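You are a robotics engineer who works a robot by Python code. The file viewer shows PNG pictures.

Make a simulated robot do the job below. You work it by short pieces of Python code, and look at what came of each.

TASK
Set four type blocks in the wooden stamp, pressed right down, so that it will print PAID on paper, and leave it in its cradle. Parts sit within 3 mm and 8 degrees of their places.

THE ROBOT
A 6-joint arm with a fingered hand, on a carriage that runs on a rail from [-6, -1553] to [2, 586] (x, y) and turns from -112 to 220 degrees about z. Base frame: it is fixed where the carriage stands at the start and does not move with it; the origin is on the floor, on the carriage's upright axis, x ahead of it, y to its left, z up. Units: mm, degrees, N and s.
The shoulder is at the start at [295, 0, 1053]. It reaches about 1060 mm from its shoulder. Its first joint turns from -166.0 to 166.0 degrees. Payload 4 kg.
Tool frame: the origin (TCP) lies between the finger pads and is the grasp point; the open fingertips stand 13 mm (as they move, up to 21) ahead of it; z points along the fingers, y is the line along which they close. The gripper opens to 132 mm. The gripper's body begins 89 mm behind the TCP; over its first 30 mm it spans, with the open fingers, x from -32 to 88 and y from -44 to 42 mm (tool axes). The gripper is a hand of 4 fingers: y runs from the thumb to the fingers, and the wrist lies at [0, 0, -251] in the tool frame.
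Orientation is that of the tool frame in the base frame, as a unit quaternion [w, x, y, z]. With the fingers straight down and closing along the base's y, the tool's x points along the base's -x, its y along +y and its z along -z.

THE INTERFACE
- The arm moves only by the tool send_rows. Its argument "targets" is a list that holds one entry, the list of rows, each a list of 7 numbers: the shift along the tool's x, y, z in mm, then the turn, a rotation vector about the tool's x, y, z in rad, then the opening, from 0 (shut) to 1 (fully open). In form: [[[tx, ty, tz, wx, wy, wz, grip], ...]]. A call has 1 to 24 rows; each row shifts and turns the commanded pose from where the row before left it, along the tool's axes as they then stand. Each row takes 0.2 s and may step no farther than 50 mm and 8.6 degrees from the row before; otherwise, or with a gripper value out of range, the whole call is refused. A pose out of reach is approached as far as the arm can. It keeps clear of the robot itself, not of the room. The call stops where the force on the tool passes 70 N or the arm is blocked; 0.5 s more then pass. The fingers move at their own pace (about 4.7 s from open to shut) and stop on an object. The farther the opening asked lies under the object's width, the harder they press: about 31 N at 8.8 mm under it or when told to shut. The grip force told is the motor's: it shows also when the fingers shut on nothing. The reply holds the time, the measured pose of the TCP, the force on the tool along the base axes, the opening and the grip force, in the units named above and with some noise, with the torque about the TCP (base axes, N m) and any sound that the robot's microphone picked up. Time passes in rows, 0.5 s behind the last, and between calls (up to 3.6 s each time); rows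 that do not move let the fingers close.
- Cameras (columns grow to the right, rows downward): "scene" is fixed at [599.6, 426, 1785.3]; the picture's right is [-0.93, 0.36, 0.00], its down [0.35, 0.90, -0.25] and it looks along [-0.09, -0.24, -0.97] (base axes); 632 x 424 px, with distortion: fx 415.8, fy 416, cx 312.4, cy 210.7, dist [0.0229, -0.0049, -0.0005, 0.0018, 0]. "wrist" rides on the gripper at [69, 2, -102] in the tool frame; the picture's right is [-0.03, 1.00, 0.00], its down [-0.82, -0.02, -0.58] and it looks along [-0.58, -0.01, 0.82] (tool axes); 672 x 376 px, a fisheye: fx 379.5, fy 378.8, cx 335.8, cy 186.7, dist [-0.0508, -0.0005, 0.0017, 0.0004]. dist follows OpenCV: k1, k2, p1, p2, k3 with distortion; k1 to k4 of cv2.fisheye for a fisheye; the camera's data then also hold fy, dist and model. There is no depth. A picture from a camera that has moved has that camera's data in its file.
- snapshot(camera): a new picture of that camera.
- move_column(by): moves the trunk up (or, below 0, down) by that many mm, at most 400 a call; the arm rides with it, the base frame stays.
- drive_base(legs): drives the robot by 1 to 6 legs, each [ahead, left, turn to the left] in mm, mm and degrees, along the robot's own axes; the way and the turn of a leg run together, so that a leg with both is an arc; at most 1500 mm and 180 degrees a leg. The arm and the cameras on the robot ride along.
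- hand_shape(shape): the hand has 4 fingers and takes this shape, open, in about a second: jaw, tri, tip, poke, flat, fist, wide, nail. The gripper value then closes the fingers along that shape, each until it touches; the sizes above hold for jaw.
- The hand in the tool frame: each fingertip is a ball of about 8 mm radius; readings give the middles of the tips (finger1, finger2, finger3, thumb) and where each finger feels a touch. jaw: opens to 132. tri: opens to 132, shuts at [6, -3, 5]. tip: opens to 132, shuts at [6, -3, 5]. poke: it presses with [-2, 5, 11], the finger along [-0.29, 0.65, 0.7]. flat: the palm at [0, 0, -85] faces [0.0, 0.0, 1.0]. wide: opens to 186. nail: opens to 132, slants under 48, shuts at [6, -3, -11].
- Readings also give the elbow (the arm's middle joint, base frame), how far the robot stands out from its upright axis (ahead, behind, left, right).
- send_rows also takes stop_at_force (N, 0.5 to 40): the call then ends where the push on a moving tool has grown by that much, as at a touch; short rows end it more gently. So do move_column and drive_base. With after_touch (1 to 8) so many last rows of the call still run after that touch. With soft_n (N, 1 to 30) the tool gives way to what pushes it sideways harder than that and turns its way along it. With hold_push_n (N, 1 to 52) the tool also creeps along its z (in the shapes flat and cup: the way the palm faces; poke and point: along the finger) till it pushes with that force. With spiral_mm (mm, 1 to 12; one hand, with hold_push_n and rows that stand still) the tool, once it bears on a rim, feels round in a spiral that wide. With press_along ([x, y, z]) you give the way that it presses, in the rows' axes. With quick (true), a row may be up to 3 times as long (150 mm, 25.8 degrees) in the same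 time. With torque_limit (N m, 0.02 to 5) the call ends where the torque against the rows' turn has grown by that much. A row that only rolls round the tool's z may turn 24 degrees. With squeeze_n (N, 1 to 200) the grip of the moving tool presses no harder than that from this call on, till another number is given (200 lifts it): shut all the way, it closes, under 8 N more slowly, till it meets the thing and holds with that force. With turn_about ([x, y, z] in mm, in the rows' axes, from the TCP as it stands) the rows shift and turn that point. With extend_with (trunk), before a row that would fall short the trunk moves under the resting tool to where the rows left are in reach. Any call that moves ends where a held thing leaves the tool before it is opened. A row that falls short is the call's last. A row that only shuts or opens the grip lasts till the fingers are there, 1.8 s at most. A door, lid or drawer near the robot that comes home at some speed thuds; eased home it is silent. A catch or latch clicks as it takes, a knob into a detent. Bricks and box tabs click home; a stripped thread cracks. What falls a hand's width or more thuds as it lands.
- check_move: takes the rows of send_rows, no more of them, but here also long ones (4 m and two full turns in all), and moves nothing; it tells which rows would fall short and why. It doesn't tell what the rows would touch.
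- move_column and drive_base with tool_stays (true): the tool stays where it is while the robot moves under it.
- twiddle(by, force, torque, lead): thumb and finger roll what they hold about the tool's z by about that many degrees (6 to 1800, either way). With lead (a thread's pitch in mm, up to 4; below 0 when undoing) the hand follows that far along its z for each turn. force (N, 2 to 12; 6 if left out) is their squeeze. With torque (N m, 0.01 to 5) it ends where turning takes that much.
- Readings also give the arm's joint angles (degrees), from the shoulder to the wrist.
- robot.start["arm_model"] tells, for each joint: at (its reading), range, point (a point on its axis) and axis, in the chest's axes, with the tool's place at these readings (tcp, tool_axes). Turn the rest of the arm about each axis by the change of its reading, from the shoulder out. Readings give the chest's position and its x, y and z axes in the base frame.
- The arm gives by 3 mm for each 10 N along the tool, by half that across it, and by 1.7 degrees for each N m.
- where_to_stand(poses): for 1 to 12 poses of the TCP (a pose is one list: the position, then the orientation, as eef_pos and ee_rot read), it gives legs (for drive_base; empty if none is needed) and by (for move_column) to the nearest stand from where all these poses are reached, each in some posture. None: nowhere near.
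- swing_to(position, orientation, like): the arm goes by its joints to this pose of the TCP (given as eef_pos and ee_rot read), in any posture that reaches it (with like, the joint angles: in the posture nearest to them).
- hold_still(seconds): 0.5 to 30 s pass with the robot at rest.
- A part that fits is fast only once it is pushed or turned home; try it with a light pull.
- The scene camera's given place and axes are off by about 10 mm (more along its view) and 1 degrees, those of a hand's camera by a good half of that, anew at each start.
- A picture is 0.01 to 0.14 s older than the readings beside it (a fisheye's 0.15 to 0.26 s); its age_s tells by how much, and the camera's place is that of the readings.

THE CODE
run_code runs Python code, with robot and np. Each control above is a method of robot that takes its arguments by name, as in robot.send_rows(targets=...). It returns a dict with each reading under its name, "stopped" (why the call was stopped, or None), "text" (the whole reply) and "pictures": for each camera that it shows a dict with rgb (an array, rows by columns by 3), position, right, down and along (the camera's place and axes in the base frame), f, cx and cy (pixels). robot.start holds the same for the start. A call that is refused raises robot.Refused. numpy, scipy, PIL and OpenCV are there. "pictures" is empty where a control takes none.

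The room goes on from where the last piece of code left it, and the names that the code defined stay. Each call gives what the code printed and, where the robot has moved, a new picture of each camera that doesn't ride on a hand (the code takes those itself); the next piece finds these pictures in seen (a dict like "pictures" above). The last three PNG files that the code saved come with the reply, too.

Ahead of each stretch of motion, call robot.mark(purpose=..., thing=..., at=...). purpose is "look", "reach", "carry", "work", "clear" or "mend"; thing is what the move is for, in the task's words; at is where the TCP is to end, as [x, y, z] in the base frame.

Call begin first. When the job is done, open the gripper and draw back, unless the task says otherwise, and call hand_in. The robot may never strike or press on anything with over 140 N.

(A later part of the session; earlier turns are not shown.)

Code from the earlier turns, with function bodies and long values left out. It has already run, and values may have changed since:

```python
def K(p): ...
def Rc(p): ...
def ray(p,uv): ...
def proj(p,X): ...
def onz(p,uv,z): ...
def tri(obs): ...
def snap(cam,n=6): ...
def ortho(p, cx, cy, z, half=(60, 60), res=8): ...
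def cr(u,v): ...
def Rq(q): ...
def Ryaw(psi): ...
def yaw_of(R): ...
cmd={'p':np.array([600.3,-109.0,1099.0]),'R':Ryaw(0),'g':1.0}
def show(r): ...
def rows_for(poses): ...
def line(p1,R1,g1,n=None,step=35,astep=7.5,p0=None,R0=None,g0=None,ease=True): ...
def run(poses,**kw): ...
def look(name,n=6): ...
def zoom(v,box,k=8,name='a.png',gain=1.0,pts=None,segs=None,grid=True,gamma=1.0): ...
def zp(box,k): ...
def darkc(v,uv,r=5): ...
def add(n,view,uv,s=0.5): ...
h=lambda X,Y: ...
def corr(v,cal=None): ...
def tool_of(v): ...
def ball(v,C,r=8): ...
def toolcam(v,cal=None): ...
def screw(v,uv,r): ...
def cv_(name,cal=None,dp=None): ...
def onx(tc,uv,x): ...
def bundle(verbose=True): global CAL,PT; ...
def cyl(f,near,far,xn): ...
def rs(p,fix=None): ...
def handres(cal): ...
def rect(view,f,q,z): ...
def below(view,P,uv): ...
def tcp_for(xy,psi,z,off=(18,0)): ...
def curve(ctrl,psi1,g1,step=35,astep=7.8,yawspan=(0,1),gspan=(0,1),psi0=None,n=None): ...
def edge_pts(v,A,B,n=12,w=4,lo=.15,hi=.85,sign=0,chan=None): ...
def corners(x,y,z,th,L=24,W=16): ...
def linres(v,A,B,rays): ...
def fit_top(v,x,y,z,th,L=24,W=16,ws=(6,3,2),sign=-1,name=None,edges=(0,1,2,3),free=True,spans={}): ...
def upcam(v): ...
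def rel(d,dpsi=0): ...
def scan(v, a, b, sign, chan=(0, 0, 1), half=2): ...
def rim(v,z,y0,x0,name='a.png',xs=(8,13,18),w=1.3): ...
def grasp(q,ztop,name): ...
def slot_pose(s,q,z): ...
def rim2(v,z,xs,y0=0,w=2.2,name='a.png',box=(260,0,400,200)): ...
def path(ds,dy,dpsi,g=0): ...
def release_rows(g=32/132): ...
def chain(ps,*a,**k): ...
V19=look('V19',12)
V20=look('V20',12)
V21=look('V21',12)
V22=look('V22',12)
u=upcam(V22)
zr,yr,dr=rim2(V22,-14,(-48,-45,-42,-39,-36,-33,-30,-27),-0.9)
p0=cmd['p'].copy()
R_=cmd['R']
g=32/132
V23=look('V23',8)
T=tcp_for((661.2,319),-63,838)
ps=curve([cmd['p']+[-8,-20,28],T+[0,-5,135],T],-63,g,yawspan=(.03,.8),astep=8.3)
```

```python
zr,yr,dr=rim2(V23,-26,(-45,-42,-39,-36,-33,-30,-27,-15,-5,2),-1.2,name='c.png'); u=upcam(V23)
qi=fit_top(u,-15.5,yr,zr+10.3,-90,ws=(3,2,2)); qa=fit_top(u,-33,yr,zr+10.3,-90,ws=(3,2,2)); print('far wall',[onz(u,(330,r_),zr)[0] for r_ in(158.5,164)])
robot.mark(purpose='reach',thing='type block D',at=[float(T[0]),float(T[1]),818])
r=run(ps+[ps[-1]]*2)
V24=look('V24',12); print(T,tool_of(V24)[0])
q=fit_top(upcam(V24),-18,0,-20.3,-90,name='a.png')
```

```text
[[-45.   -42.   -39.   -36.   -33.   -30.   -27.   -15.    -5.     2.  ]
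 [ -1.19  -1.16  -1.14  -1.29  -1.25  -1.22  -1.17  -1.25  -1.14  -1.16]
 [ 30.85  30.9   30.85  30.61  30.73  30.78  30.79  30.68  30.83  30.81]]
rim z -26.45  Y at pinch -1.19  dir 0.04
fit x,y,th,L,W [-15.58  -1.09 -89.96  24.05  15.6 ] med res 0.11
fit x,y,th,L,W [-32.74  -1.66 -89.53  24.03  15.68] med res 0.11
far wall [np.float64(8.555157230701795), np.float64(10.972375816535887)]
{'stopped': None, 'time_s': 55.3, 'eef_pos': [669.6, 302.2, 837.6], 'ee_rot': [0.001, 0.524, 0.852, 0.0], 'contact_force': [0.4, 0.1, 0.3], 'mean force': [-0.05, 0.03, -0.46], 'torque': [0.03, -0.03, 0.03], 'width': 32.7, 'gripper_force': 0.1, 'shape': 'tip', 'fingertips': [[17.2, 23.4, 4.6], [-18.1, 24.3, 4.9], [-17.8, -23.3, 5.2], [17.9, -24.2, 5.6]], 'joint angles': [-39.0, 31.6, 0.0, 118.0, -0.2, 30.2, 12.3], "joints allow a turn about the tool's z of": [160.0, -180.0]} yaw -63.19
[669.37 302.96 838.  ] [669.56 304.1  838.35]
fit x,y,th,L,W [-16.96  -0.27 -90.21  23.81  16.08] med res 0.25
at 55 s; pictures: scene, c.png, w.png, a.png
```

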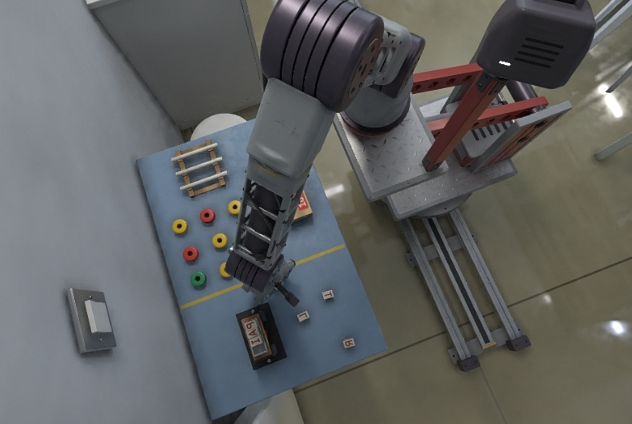

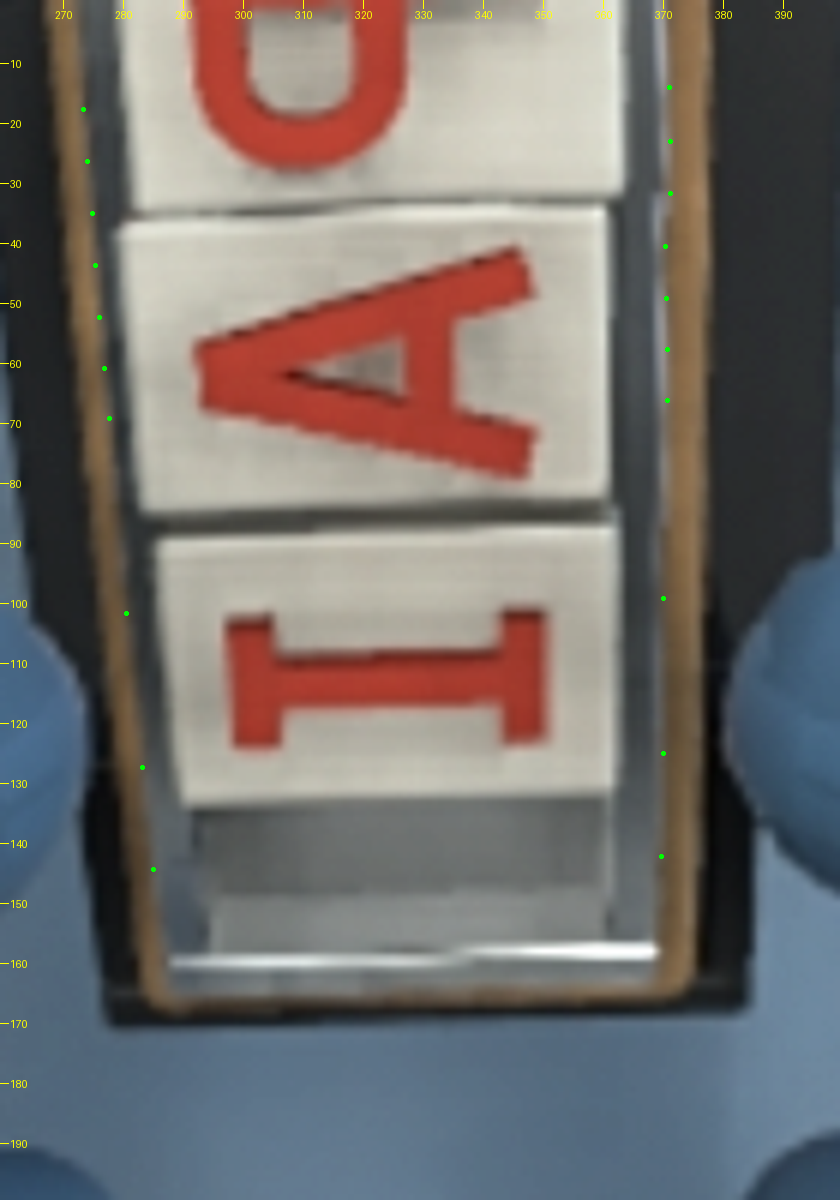

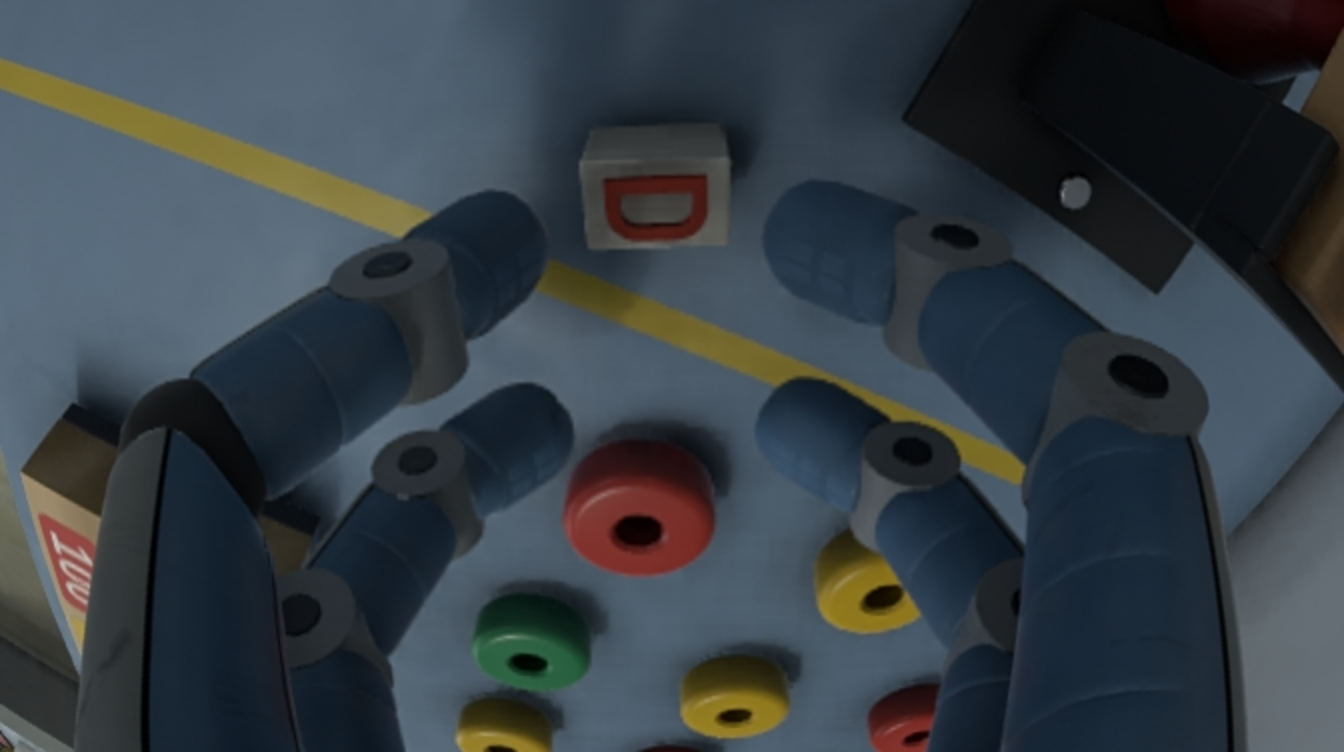

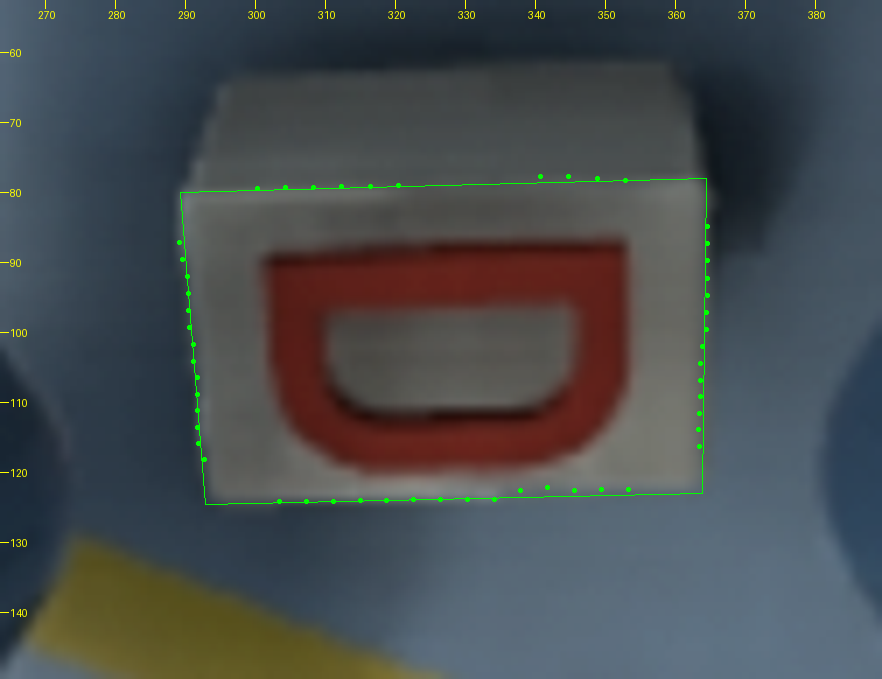

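```python
q[2]=-89.8; q[0]=-16.9
q=grasp(q,-20.6,'V25')
```

```text
{'stopped': None, 'time_s': 58.1, 'eef_pos': [670.2, 301.8, 816.7], 'ee_rot': [0.002, 0.523, 0.852, 0.001], 'contact_force': [-1.1, 0.6, -0.1], 'mean force': [0.01, 0.08, -0.23], 'torque': [0.02, -0.03, 0.01], 'width': 17.8, 'gripper_force': 12.3, 'shape': 'tip', 'fingertips': [[18.7, 16.7, 5.2], [-18.3, 6.3, 1.3], [-18.6, -6.4, 0.9], [18.4, -17.1, 5.2]], 'touch': [[18.4, 11.3, 4.8], None, None, [18.0, -12.1, 4.3]], 'joint angles': [-38.9, 34.0, 0.0, 118.3, -0.2, 27.6, 12.2], "joints allow a turn about the tool's z of": [160.0, -180.0]} yaw -63.09
fit x,y,th,L,W [-17.98  -0.24 -89.58  24.12  16.39] med res 0.18
at 58 s; pictures: scene, w.png, a.png
```

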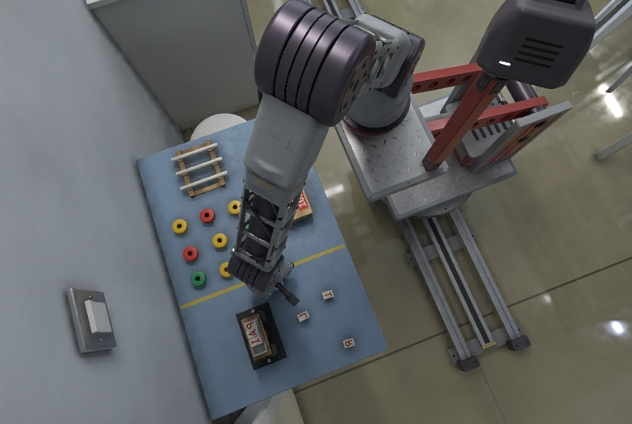

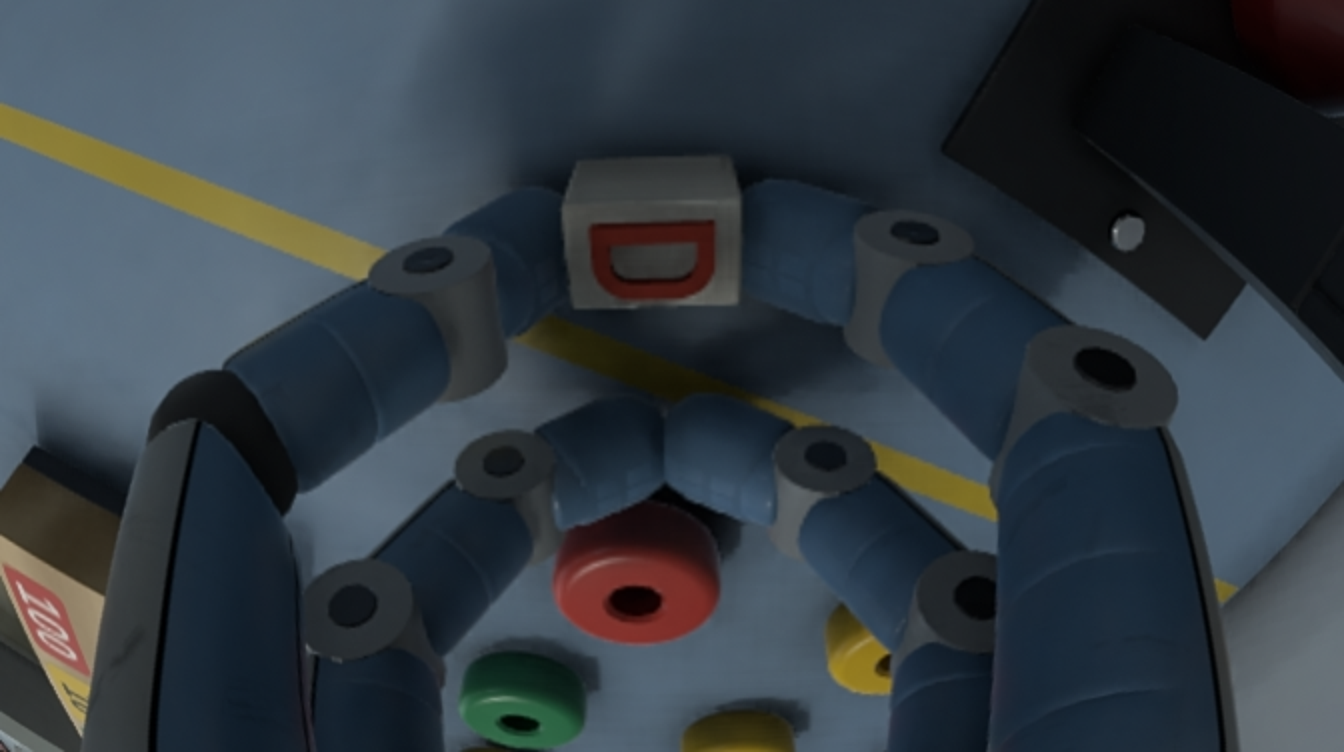

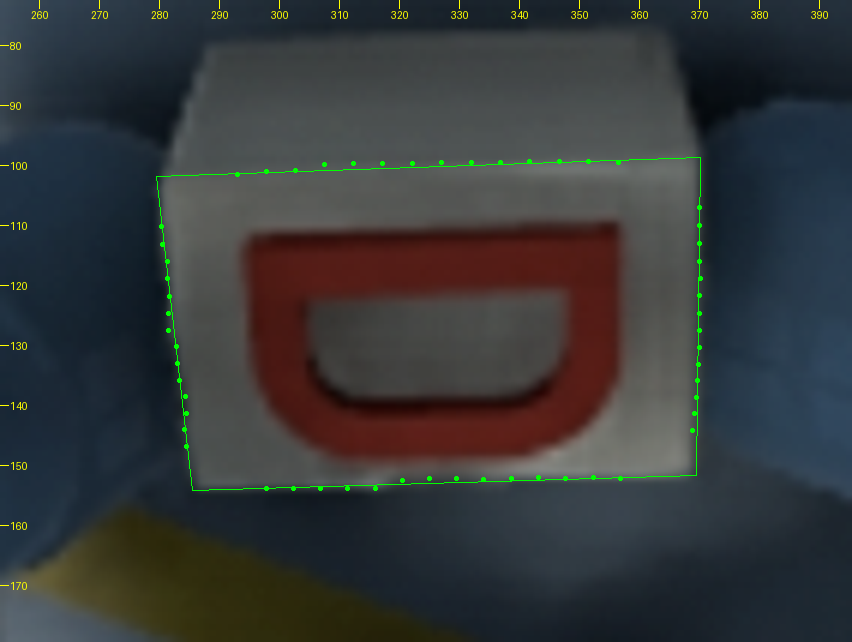

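```python
T,psi=slot_pose(61.5,[-18.2,-0.15,-89.8],910)
ps=curve([cmd['p']+[0,0,150],[680,400,960],T+[0,8,50],T],psi,0,yawspan=(.15,.9),step=32,astep=8.4)
for p_ in ps: print(p_[0],round(yaw_of(p_[1]),1))
assert len(ps)<=23
robot.mark(purpose='carry',thing='type block D',at=[float(T[0]),float(T[1]-5),902])
r=run((ps+[ps[-1]]*2)[:24])
V26=look('V26',12); print(T,tool_of(V26)[0]); u=upcam(V26)
q=fit_top(u,-18.2,-0.2,0.9,-90,ws=(4,3,2))
zr,yr,dr=rim2(V26,-21,(-48,-45,-42,-39,-36,-33,-30,-27),0)
qq=fit_top(u,-37,yr,zr+10.3,-90,ws=(5,3,2),name='b.png')
```

```text
[669.73 302.23 831.19] -62.8
[670.09 304.97 857.04] -62.8
[670.72 309.09 875.27] -55.1
[671.55 313.81 888.91] -46.8
[672.6  319.22 900.34] -38.4
[673.88 325.25 910.11] -30.1
[675.41 331.85 918.51] -21.8
[677.19 338.95 925.71] -13.4
[679.23 346.47 931.84] -5.1
[681.52 354.34 936.99] 3.3
[684.07 362.51 941.26] 11.6
[686.89 370.95 944.71] 20.0
[689.99 379.66 947.4 ] 28.3
[693.41 388.63 949.38] 36.7
[697.2  397.92 950.64] 45.0
[701.42 407.59 951.14] 53.4
[706.19 417.75 950.76] 61.7
[711.68 428.52 949.22] 70.1
[718.17 440.06 945.89] 78.4
[726.02 452.29 939.03] 86.7
[734.45 462.34 922.92] 89.3
[736.04 462.4  910.  ] 89.3
{'stopped': None, 'time_s': 63.1, 'eef_pos': [738.5, 463.1, 910.6], 'ee_rot': [0.0, -0.704, 0.71, 0.0], 'contact_force': [0.1, -0.3, 0.6], 'mean force': [0.34, 0.24, -0.29], 'torque': [0.0, -0.04, -0.01], 'width': 17.8, 'gripper_force': 12.1, 'shape': 'tip', 'fingertips': [[18.7, 16.7, 5.2], [-18.3, 6.3, 1.3], [-18.6, -6.4, 0.9], [18.4, -17.1, 5.2]], 'touch': [[17.8, 11.6, 5.5], None, None, [18.5, -12.1, 5.2]], 'joint angles': [-46.3, 41.3, 0.0, 83.8, 0.1, 55.1, -133.3], "joints allow a turn about the tool's z of": [300.0, -40.0]} yaw 89.51
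[736.04 462.4  910.  ] [735.63 464.   911.81]
fit x,y,th,L,W [-18.37   0.06 -90.51  23.97  16.23] med res 0.11
[[-48.   -45.   -42.   -39.   -36.   -33.   -30.   -27.  ]
 [  0.4    0.4    0.45   0.45   0.38   0.42   0.44   0.43]
 [ 30.71  30.88  30.83  30.82  30.65  30.79  30.8   30.82]]
rim z -22.52  Y at pinch 0.44  dir 0.07
fit x,y,th,L,W [-39.26   0.51 -90.46  24.07  15.75] med res 0.12
at 63 s; pictures: scene, w.png, a.png, b.png
```

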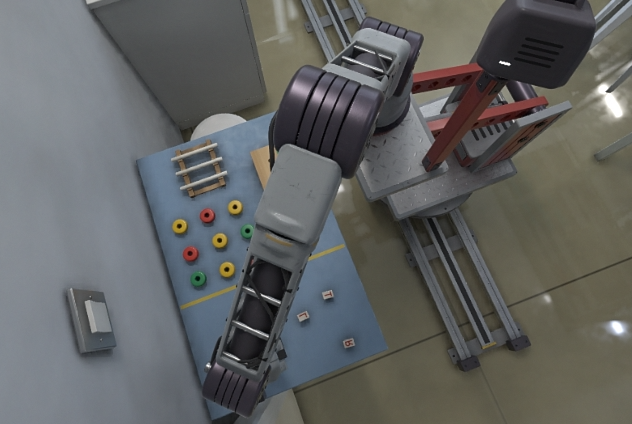

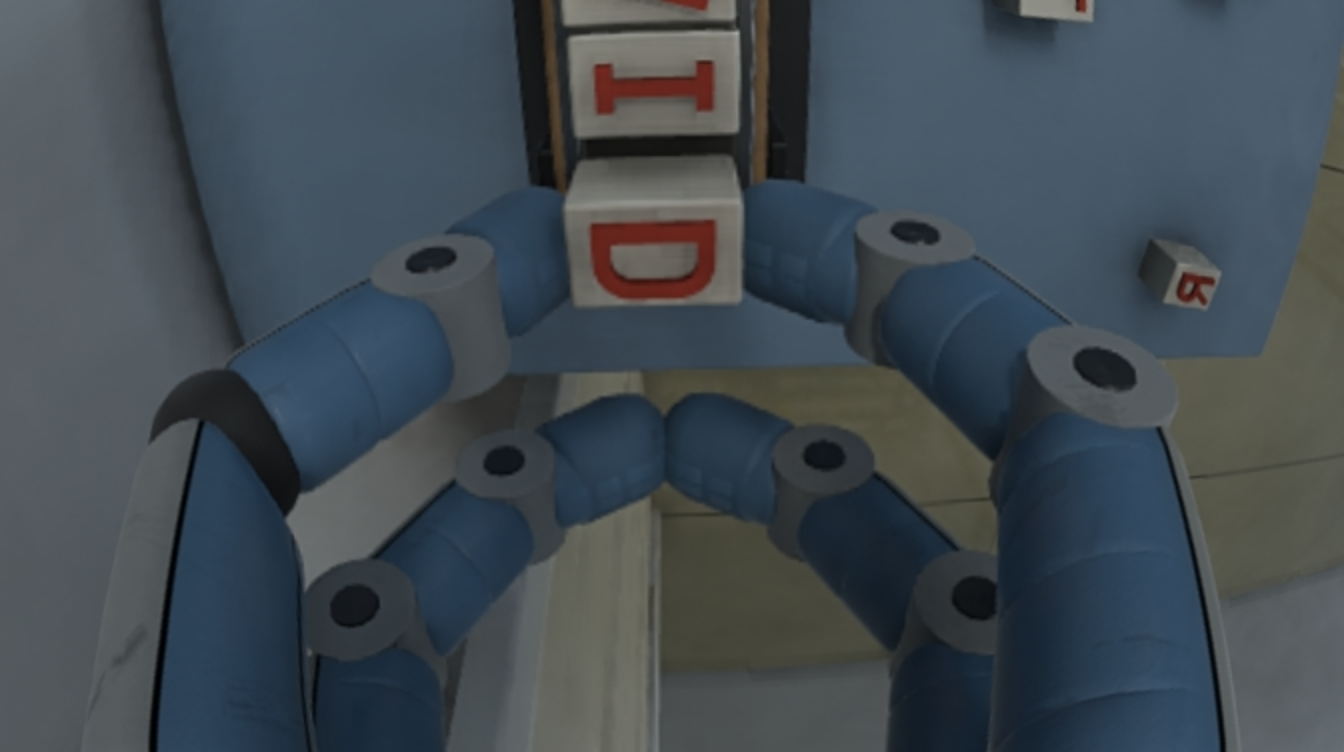

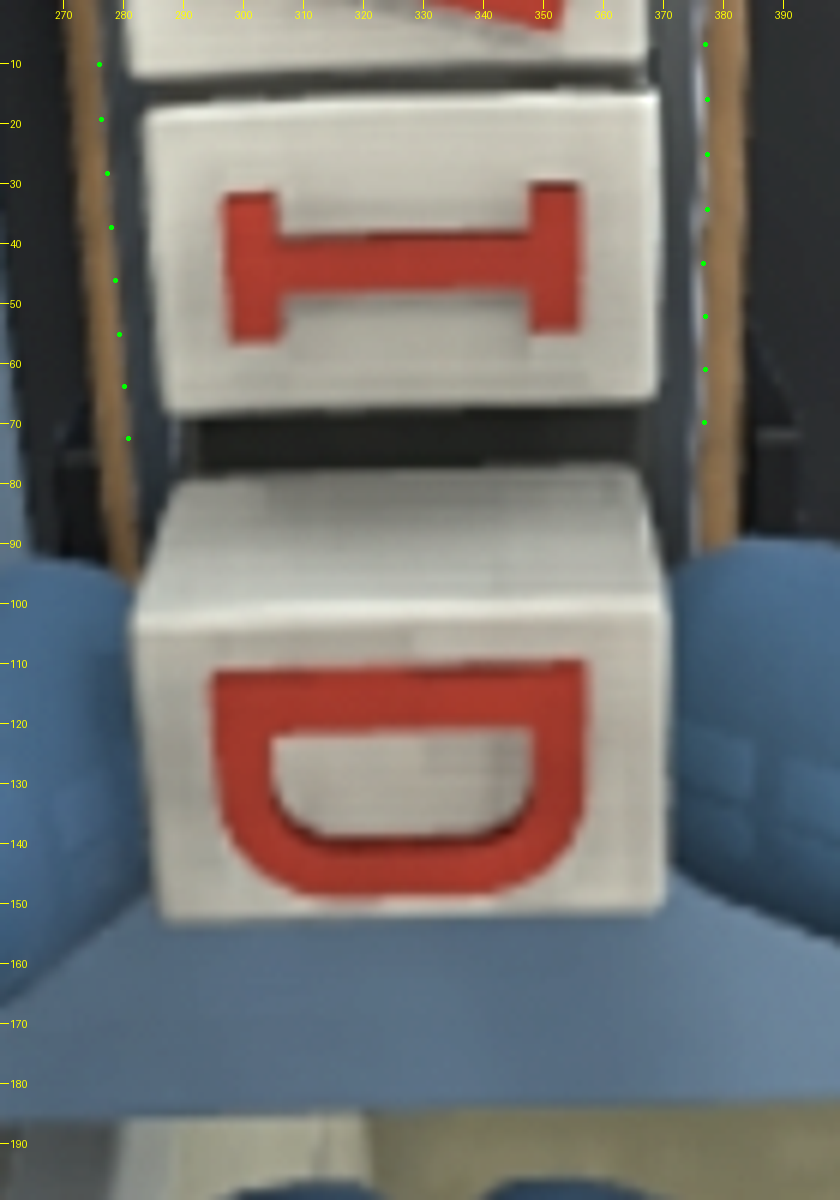

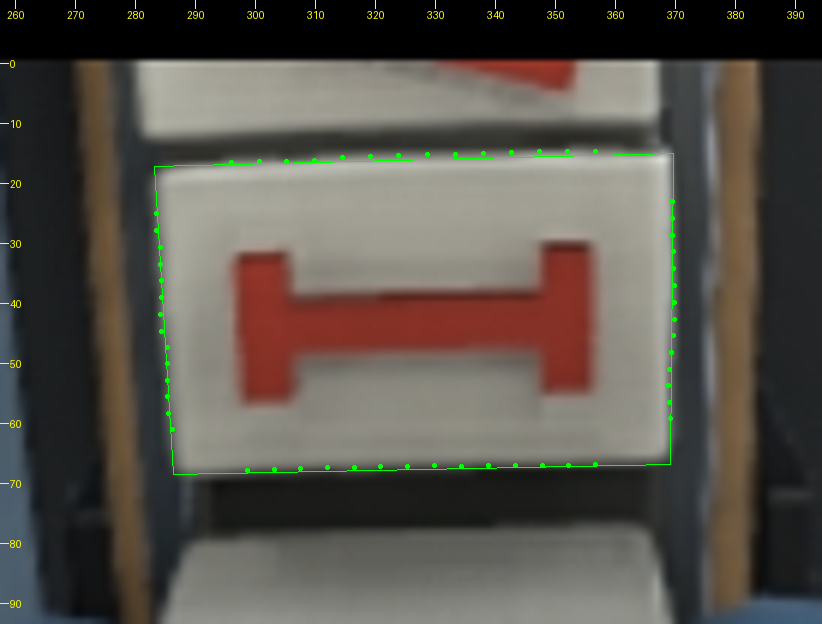

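```python
ps=path([(-1.6,-1.8),(-3.2,-3.1),(-4.5,-3.5),(-5.5,-3.5),(-6.3,-3.5),(-6.3,-3.5)],0.1,0.4)
r=run(ps,stop_at_force=3)
V27=look('V27',12); print(cmd['p'],tool_of(V27)[0]); u=upcam(V27)
q=fit_top(u,-18.2,-0.2,0.9,-90,ws=(4,3,2))
zr,yr,dr=rim2(V27,-19,(-48,-45,-42,-39,-36,-33,-30,-27),0)
qq=fit_top(u,-34.6,yr,zr+10.3,-90,ws=(4,3,2))
```

```text
{'stopped': None, 'time_s': 64.6, 'eef_pos': [736.5, 457.2, 907.0], 'ee_rot': [0.0, -0.704, 0.71, 0.0], 'contact_force': [-0.1, -0.2, -0.4], 'torque': [-0.03, -0.03, 0.0], 'width': 16.8, 'gripper_force': 12.0, 'shape': 'tip', 'fingertips': [[17.6, 16.0, 4.0], [-18.3, 6.3, 1.3], [-18.6, -6.4, 0.9], [18.4, -17.1, 5.2]], 'touch': [[17.6, 10.8, 5.2], None, None, [17.8, -12.9, 5.5]], 'joint angles': [-45.9, 40.9, 0.0, 85.2, 0.1, 53.9, -133.6], "joints allow a turn about the tool's z of": [300.0, -30.0]} yaw 89.51
[735.74 456.1  906.5 ] [735.19 456.49 906.3 ]
fit x,y,th,L,W [-17.98  -0.93 -89.5   23.63  16.01] med res 0.17
[[-48.   -45.   -42.   -39.   -36.   -33.   -30.   -27.  ]
 [ -0.17  -0.13  -0.23  -0.18  -0.16  -0.06  -0.11  -0.16]
 [ 30.86  30.91  30.68  30.73  30.86  30.91  30.77  30.68]]
rim z -18.58  Y at pinch -0.09  dir 0.17
fit x,y,th,L,W [-34.07  -0.37 -89.73  24.11  15.2 ] med res 0.13
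at 65 s; pictures: scene, w.png, a.png
```

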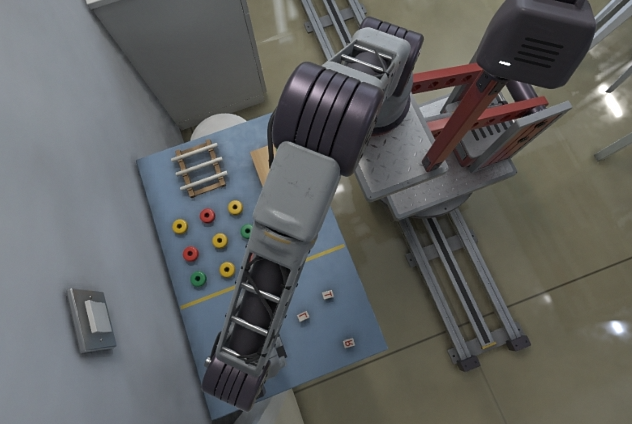

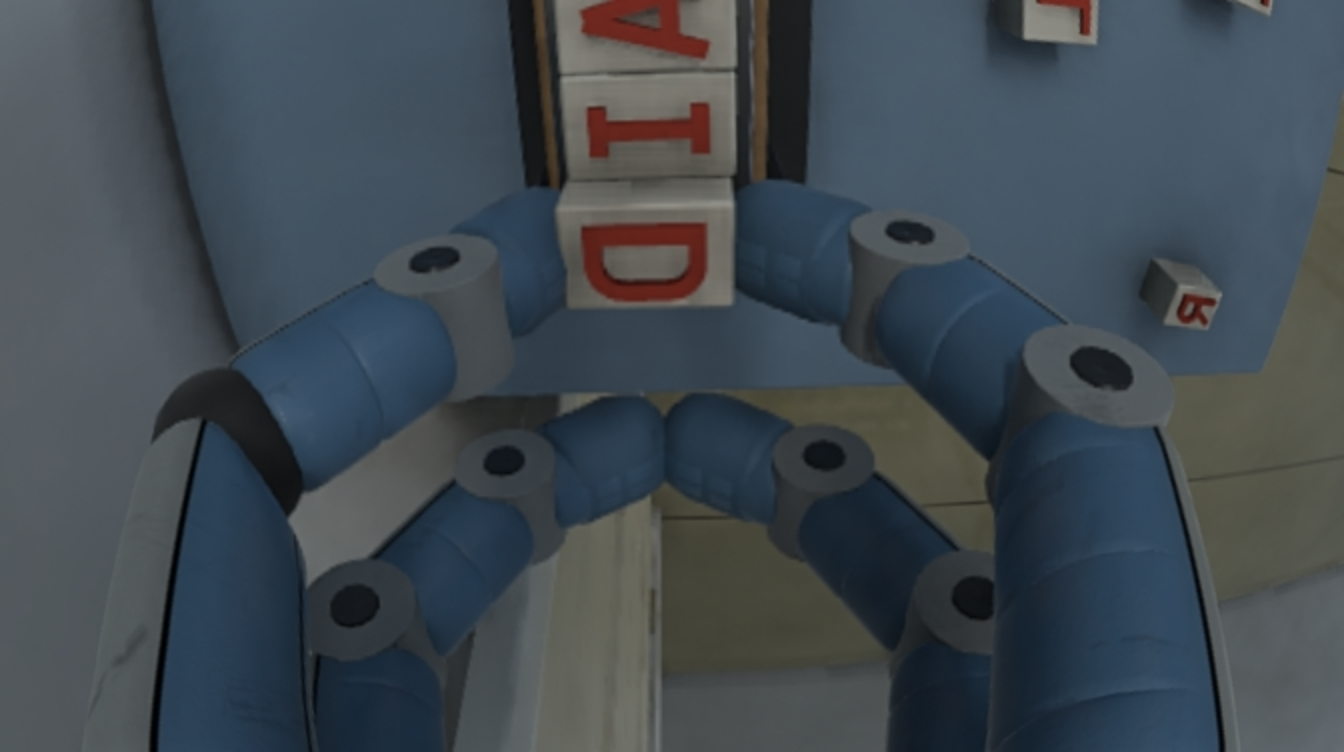

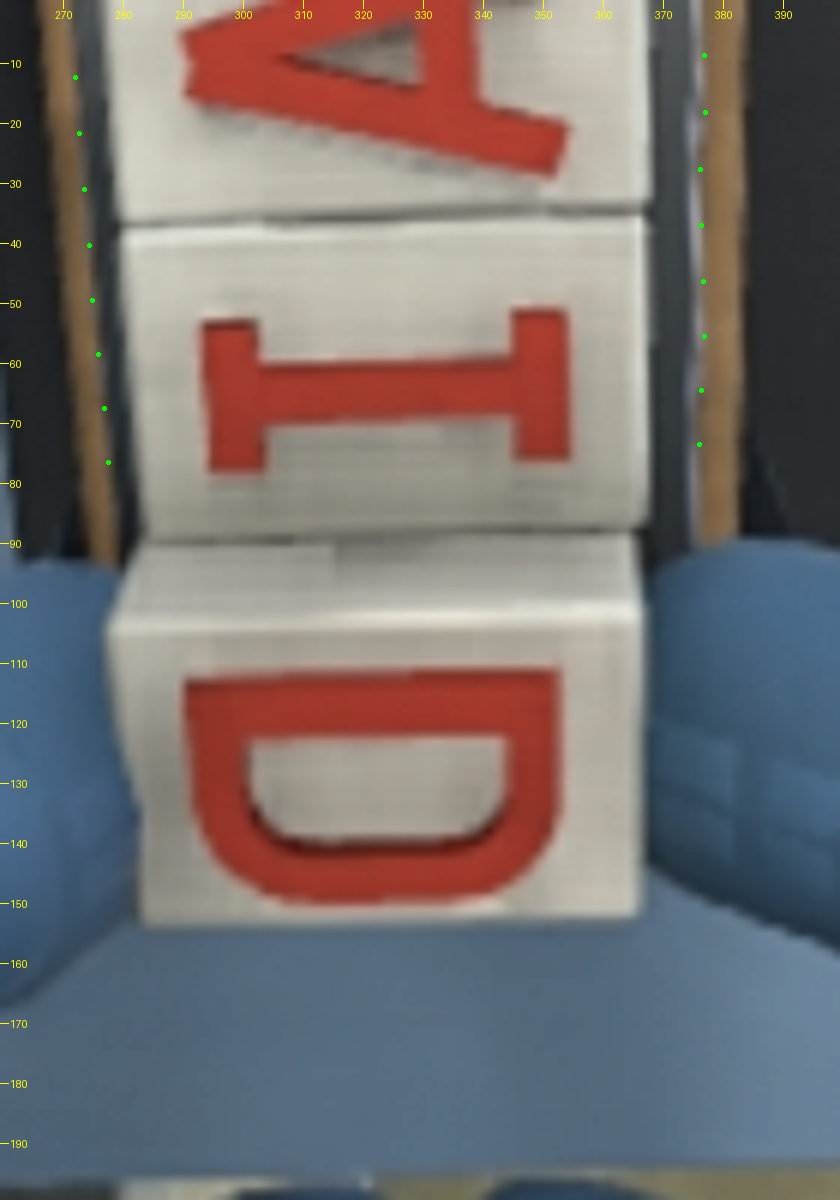

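```python
ps=path([(.2,-.4),(.3,-1.4),(.3,-2.6),(.3,-3.8),(.3,-4.8),(.3,-4.8)],0.45,0)
r=run(ps,stop_at_force=4)
V28=look('V28',12); print(cmd['p'],tool_of(V28)[0]); u=upcam(V28)
q=fit_top(u,-18.0,-0.6,0.9,-90,ws=(4,3,2))
zr,yr,dr=rim2(V28,-14,(-48,-45,-42,-39,-36,-33,-30,-27),-.5)
qq=fit_top(u,-34.3,yr,zr+10.3,-90,ws=(4,3,2))
```

```text
{'stopped': None, 'time_s': 66.0, 'eef_pos': [735.7, 456.7, 903.1], 'ee_rot': [-0.001, -0.704, 0.71, -0.001], 'contact_force': [0.2, -0.1, 3.0], 'torque': [-0.04, 0.07, 0.01], 'width': 16.6, 'gripper_force': 12.2, 'shape': 'tip', 'fingertips': [[17.6, 16.0, 4.0], [-18.3, 6.3, 1.3], [-18.6, -6.4, 0.9], [17.7, -17.9, 5.5]], 'touch': [[17.6, 12.6, 7.2], None, None, [17.9, -12.8, 4.7]], 'joint angles': [-45.9, 41.3, 0.0, 85.2, 0.1, 53.7, -133.6], "joints allow a turn about the tool's z of": [300.0, -30.0]} yaw 89.51
[735.29 456.4  901.7 ] [735.98 457.35 905.08]
fit x,y,th,L,W [-17.86  -0.99 -89.75  23.84  16.05] med res 0.12
[[-48.   -45.   -42.   -39.   -36.   -33.   -30.   -27.  ]
 [ -0.44  -0.41  -0.34  -0.4   -0.4   -0.36  -0.33  -0.3 ]
 [ 30.78  30.79  30.89  30.79  30.8   30.84  30.92  30.87]]
rim z -14.72  Y at pinch -0.27  dir 0.29
fit x,y,th,L,W [-34.44  -0.62 -89.55  24.11  15.46] med res 0.19
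at 66 s; pictures: scene, w.png, a.png
```

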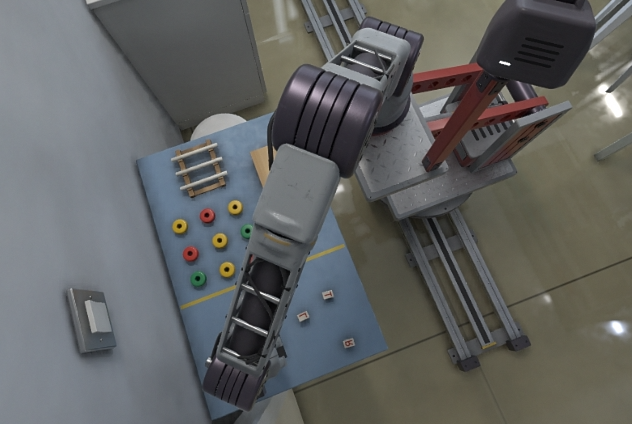

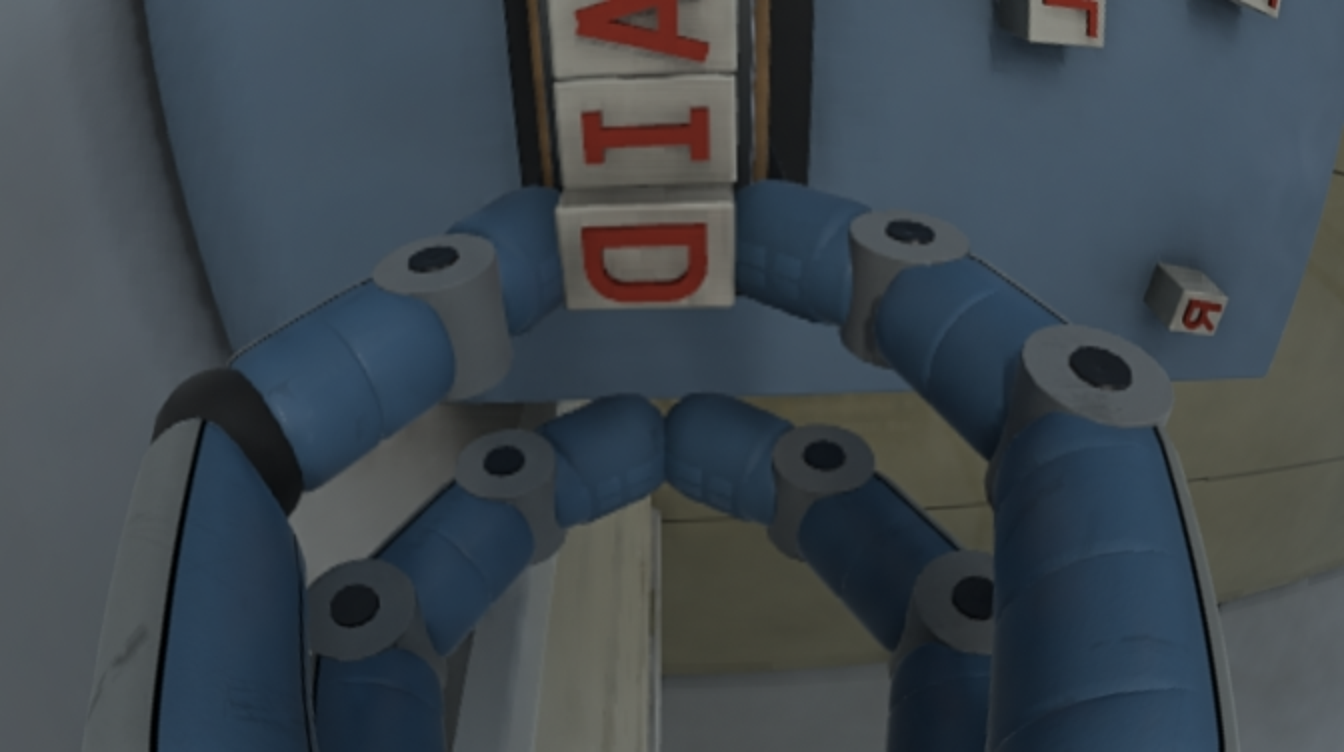

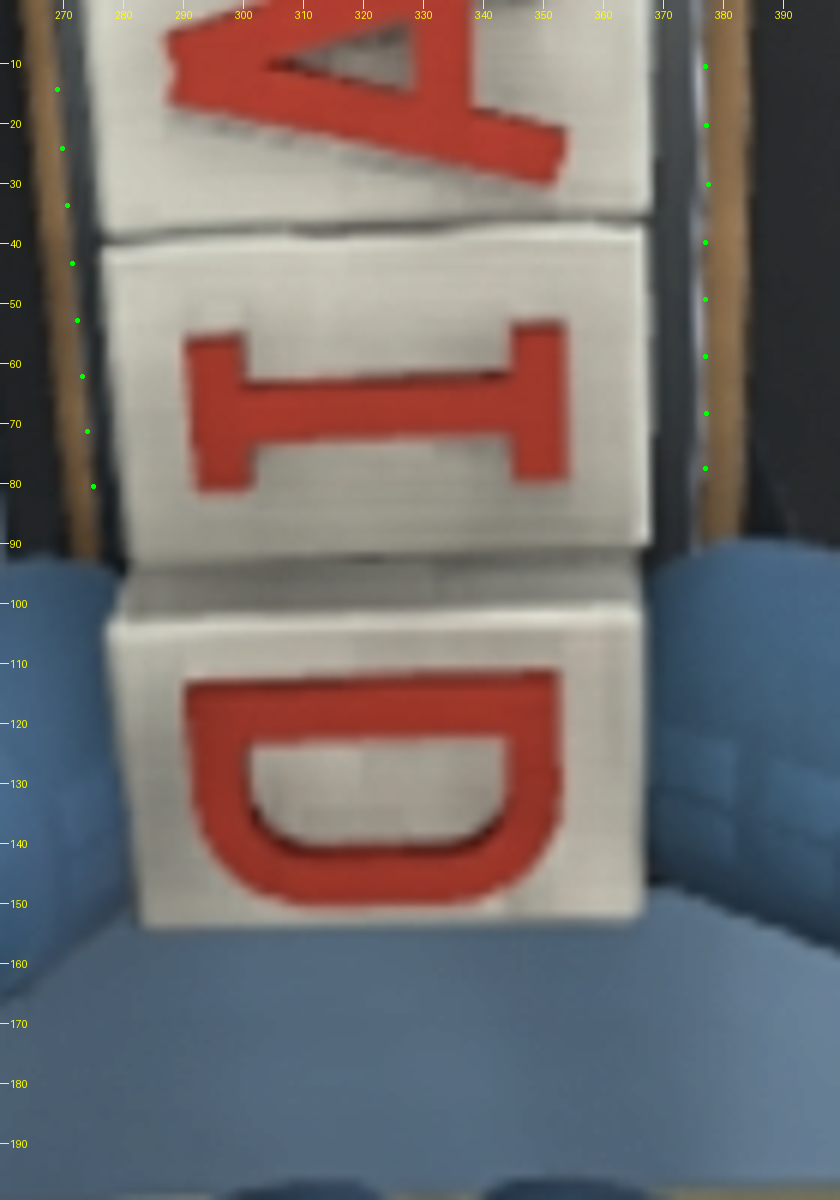

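```python
p0=cmd['p'].copy(); R_=cmd['R']; g=32/132
ps=[(p0+[0,0,.8],R_,26/132),(p0+[0,0,1.2],R_,g),(p0+[0,0,2],R_,g),(p0+[0,0,8],R_,g),(p0+[0,0,17],R_,g),(p0+[0,-6,24],R_,g),(p0+[0,-18,26],R_,g),(p0+[0,-25,26],R_,g)]
robot.mark(purpose='clear',thing='type block D',at=[float(x) for x in ps[-1][0]])
r=run(ps+[ps[-1]])
V29=look('V29',12); u=upcam(V29)
zr,yr,dr=rim2(V29,-36,(-45,-39,-33,-27,-20,-12,-4,4),-.5,box=(260,0,400,200))
```

```text
{'stopped': None, 'time_s': 69.0, 'eef_pos': [737.1, 432.6, 927.2], 'ee_rot': [0.0, -0.704, 0.71, 0.001], 'contact_force': [-0.1, 0.6, -0.2], 'torque': [0.02, 0.03, -0.01], 'width': 31.8, 'gripper_force': 0.1, 'shape': 'tip', 'fingertips': [[18.6, 23.7, 5.3], [-17.9, 24.5, 5.1], [-18.1, -22.9, 4.2], [17.8, -23.9, 4.9]], 'joint angles': [-44.3, 37.5, 0.0, 88.2, 0.1, 54.4, -135.3], "joints allow a turn about the tool's z of": [300.0, -30.0]} yaw 89.51
[[-45.   -39.   -33.   -27.   -20.   -12.    -4.     4.  ]
 [ -0.26  -0.14  -0.2   -0.13  -0.02   0.14   0.31   0.18]
 [ 30.85  31.    30.73  30.62  30.88  30.84  31.02  30.54]]
rim z -38.16  Y at pinch 0.03  dir 0.63
at 69 s; pictures: scene, w.png, a.png
```

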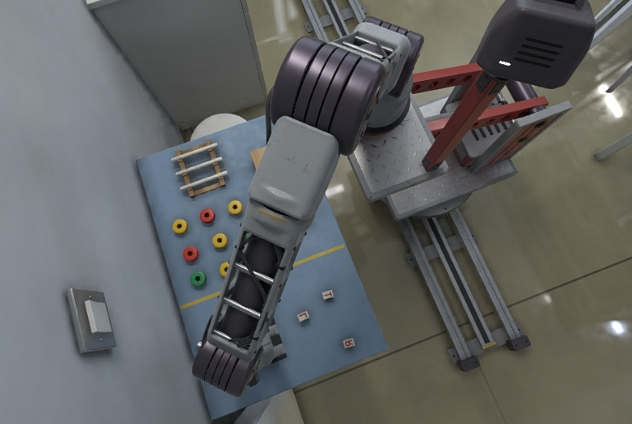

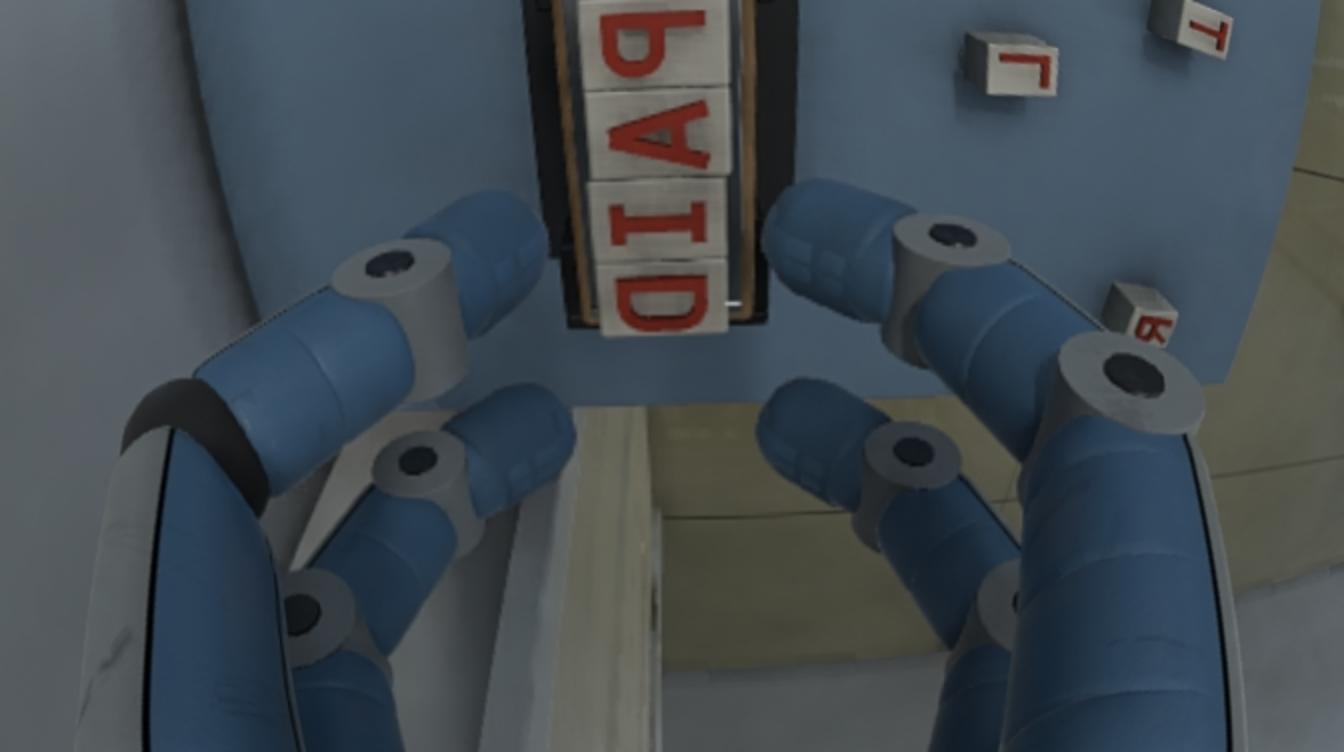

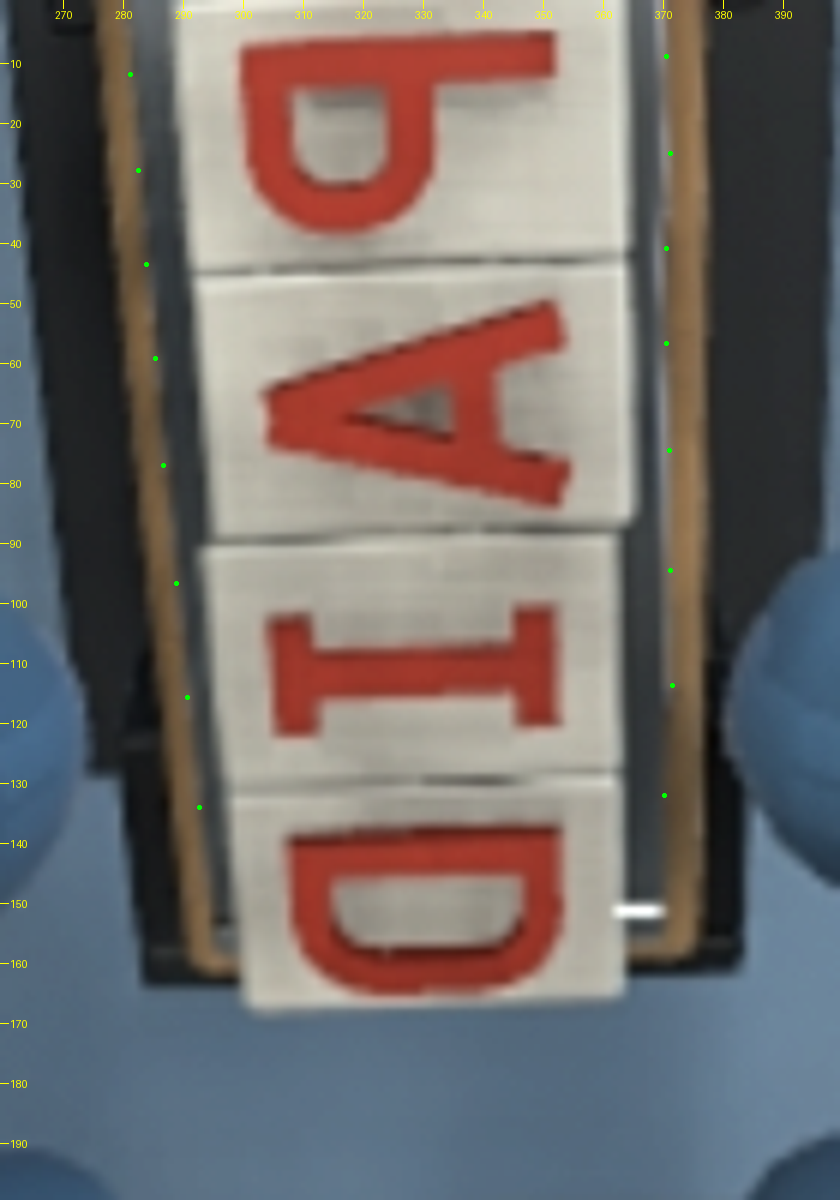

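```python
zt=zr+10.3
seams=[onz(u,uv,zt) for uv in((328,43.3),(329,88.4),(330,129.7),(332,166.7))]; print(seams)
xi=(seams[1][0]+seams[2][0])/2
T,R_=rel([xi,0.1,0],0.3)
robot.mark(purpose='work',thing='type blocks A and D',at=[float(T[0]),float(T[1]),908])
p0=cmd['p'].copy()
ps=[(p0+(T-p0)*a+[0,0,dz],R_,w/132) for a,dz,w in((.3,-1,24),(.7,-3,16),(1,-5,8),(1,-8,0),(1,-10,0))]
ps+=[(T+[0,0,dz],R_,0) for dz in(-12.5,-15,-17,-18.5,-20,-21.5,-23,-24.5,-26)]
r=run(ps,stop_at_force=12)
V30=look('V30',6)
```

```text
[array([-34.92,   0.37, -27.86]), array([-18.75,   0.17, -27.86]), array([ -2.75,  -0.01, -27.86]), array([ 13.1 ,   0.22, -27.86])]
{'stopped': "stopped in row 9: the force on the tool changed by as much as was asked; the commanded pose now lies on the row's line, as far along as the tool got", 'time_s': 71.3, 'eef_pos': [736.4, 419.2, 916.9], 'ee_rot': [0.0, 0.707, -0.707, -0.001], 'contact_force': [0.6, -0.6, 1.3], 'torque': [-0.04, -0.04, 0.03], 'width': 0.0, 'gripper_force': 11.4, 'shape': 'tip', 'fingertips': [[17.5, 5.2, 5.2], [-17.5, 5.9, 4.1], [-17.8, -4.8, 3.9], [17.5, -5.6, 6.5]], 'joint angles': [-43.6, 37.1, 0.0, 90.5, 0.0, 52.5, -136.4], "joints allow a turn about the tool's z of": [310.0, -30.0], 'stopped in row 9': "the force on the tool changed by as much as was asked; the commanded pose now lies on the row's line, as far along as the tool got"} yaw 90.00
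TEXT time_s: 71.3
eef_pos: [736.4, 419.2, 916.9]
ee_rot: [0.0, 0.707, -0.707, -0.001]
contact_force: [0.6, -0.6, 1.3]
torque: [-0.04, -0.04, 0.03]
width: 0.0
gripper_force: 11.4
shape: tip
fingertips: [[17.5, 5.2, 5.2], [-17.5, 5.9, 4.1], [-17.8, -4.8, 3.9], [17.5, -5.6, 6.5]]
joint angles: [-43.6, 37.1, 0.0, 90.5, 0.0, 52.5, -136.4]
elbow: [503.9, 199.5, 1367.0]
joints allow a turn about the tool's z of: [310.0, -30.0]
trunk travel left (down, up): [-369.0, 260.0]
robot x, y, heading: [2.2, -1.5, 0.1]
stands out: [800.0, 300.0, 817.0, 1784.0]
chest position: [295.4, 0.4, 1053.4]
chest axes: [[1.0, -0.0001, 0.0], [0.0001, 1.0, 0.0], [0.0, 0.0, 1.0]]
stopped in row 9: the force on the tool changed by as much as was asked; the commanded pose now lies on the row's line, as far along as the tool got
at 71 s; pictures: scene, w.png
```

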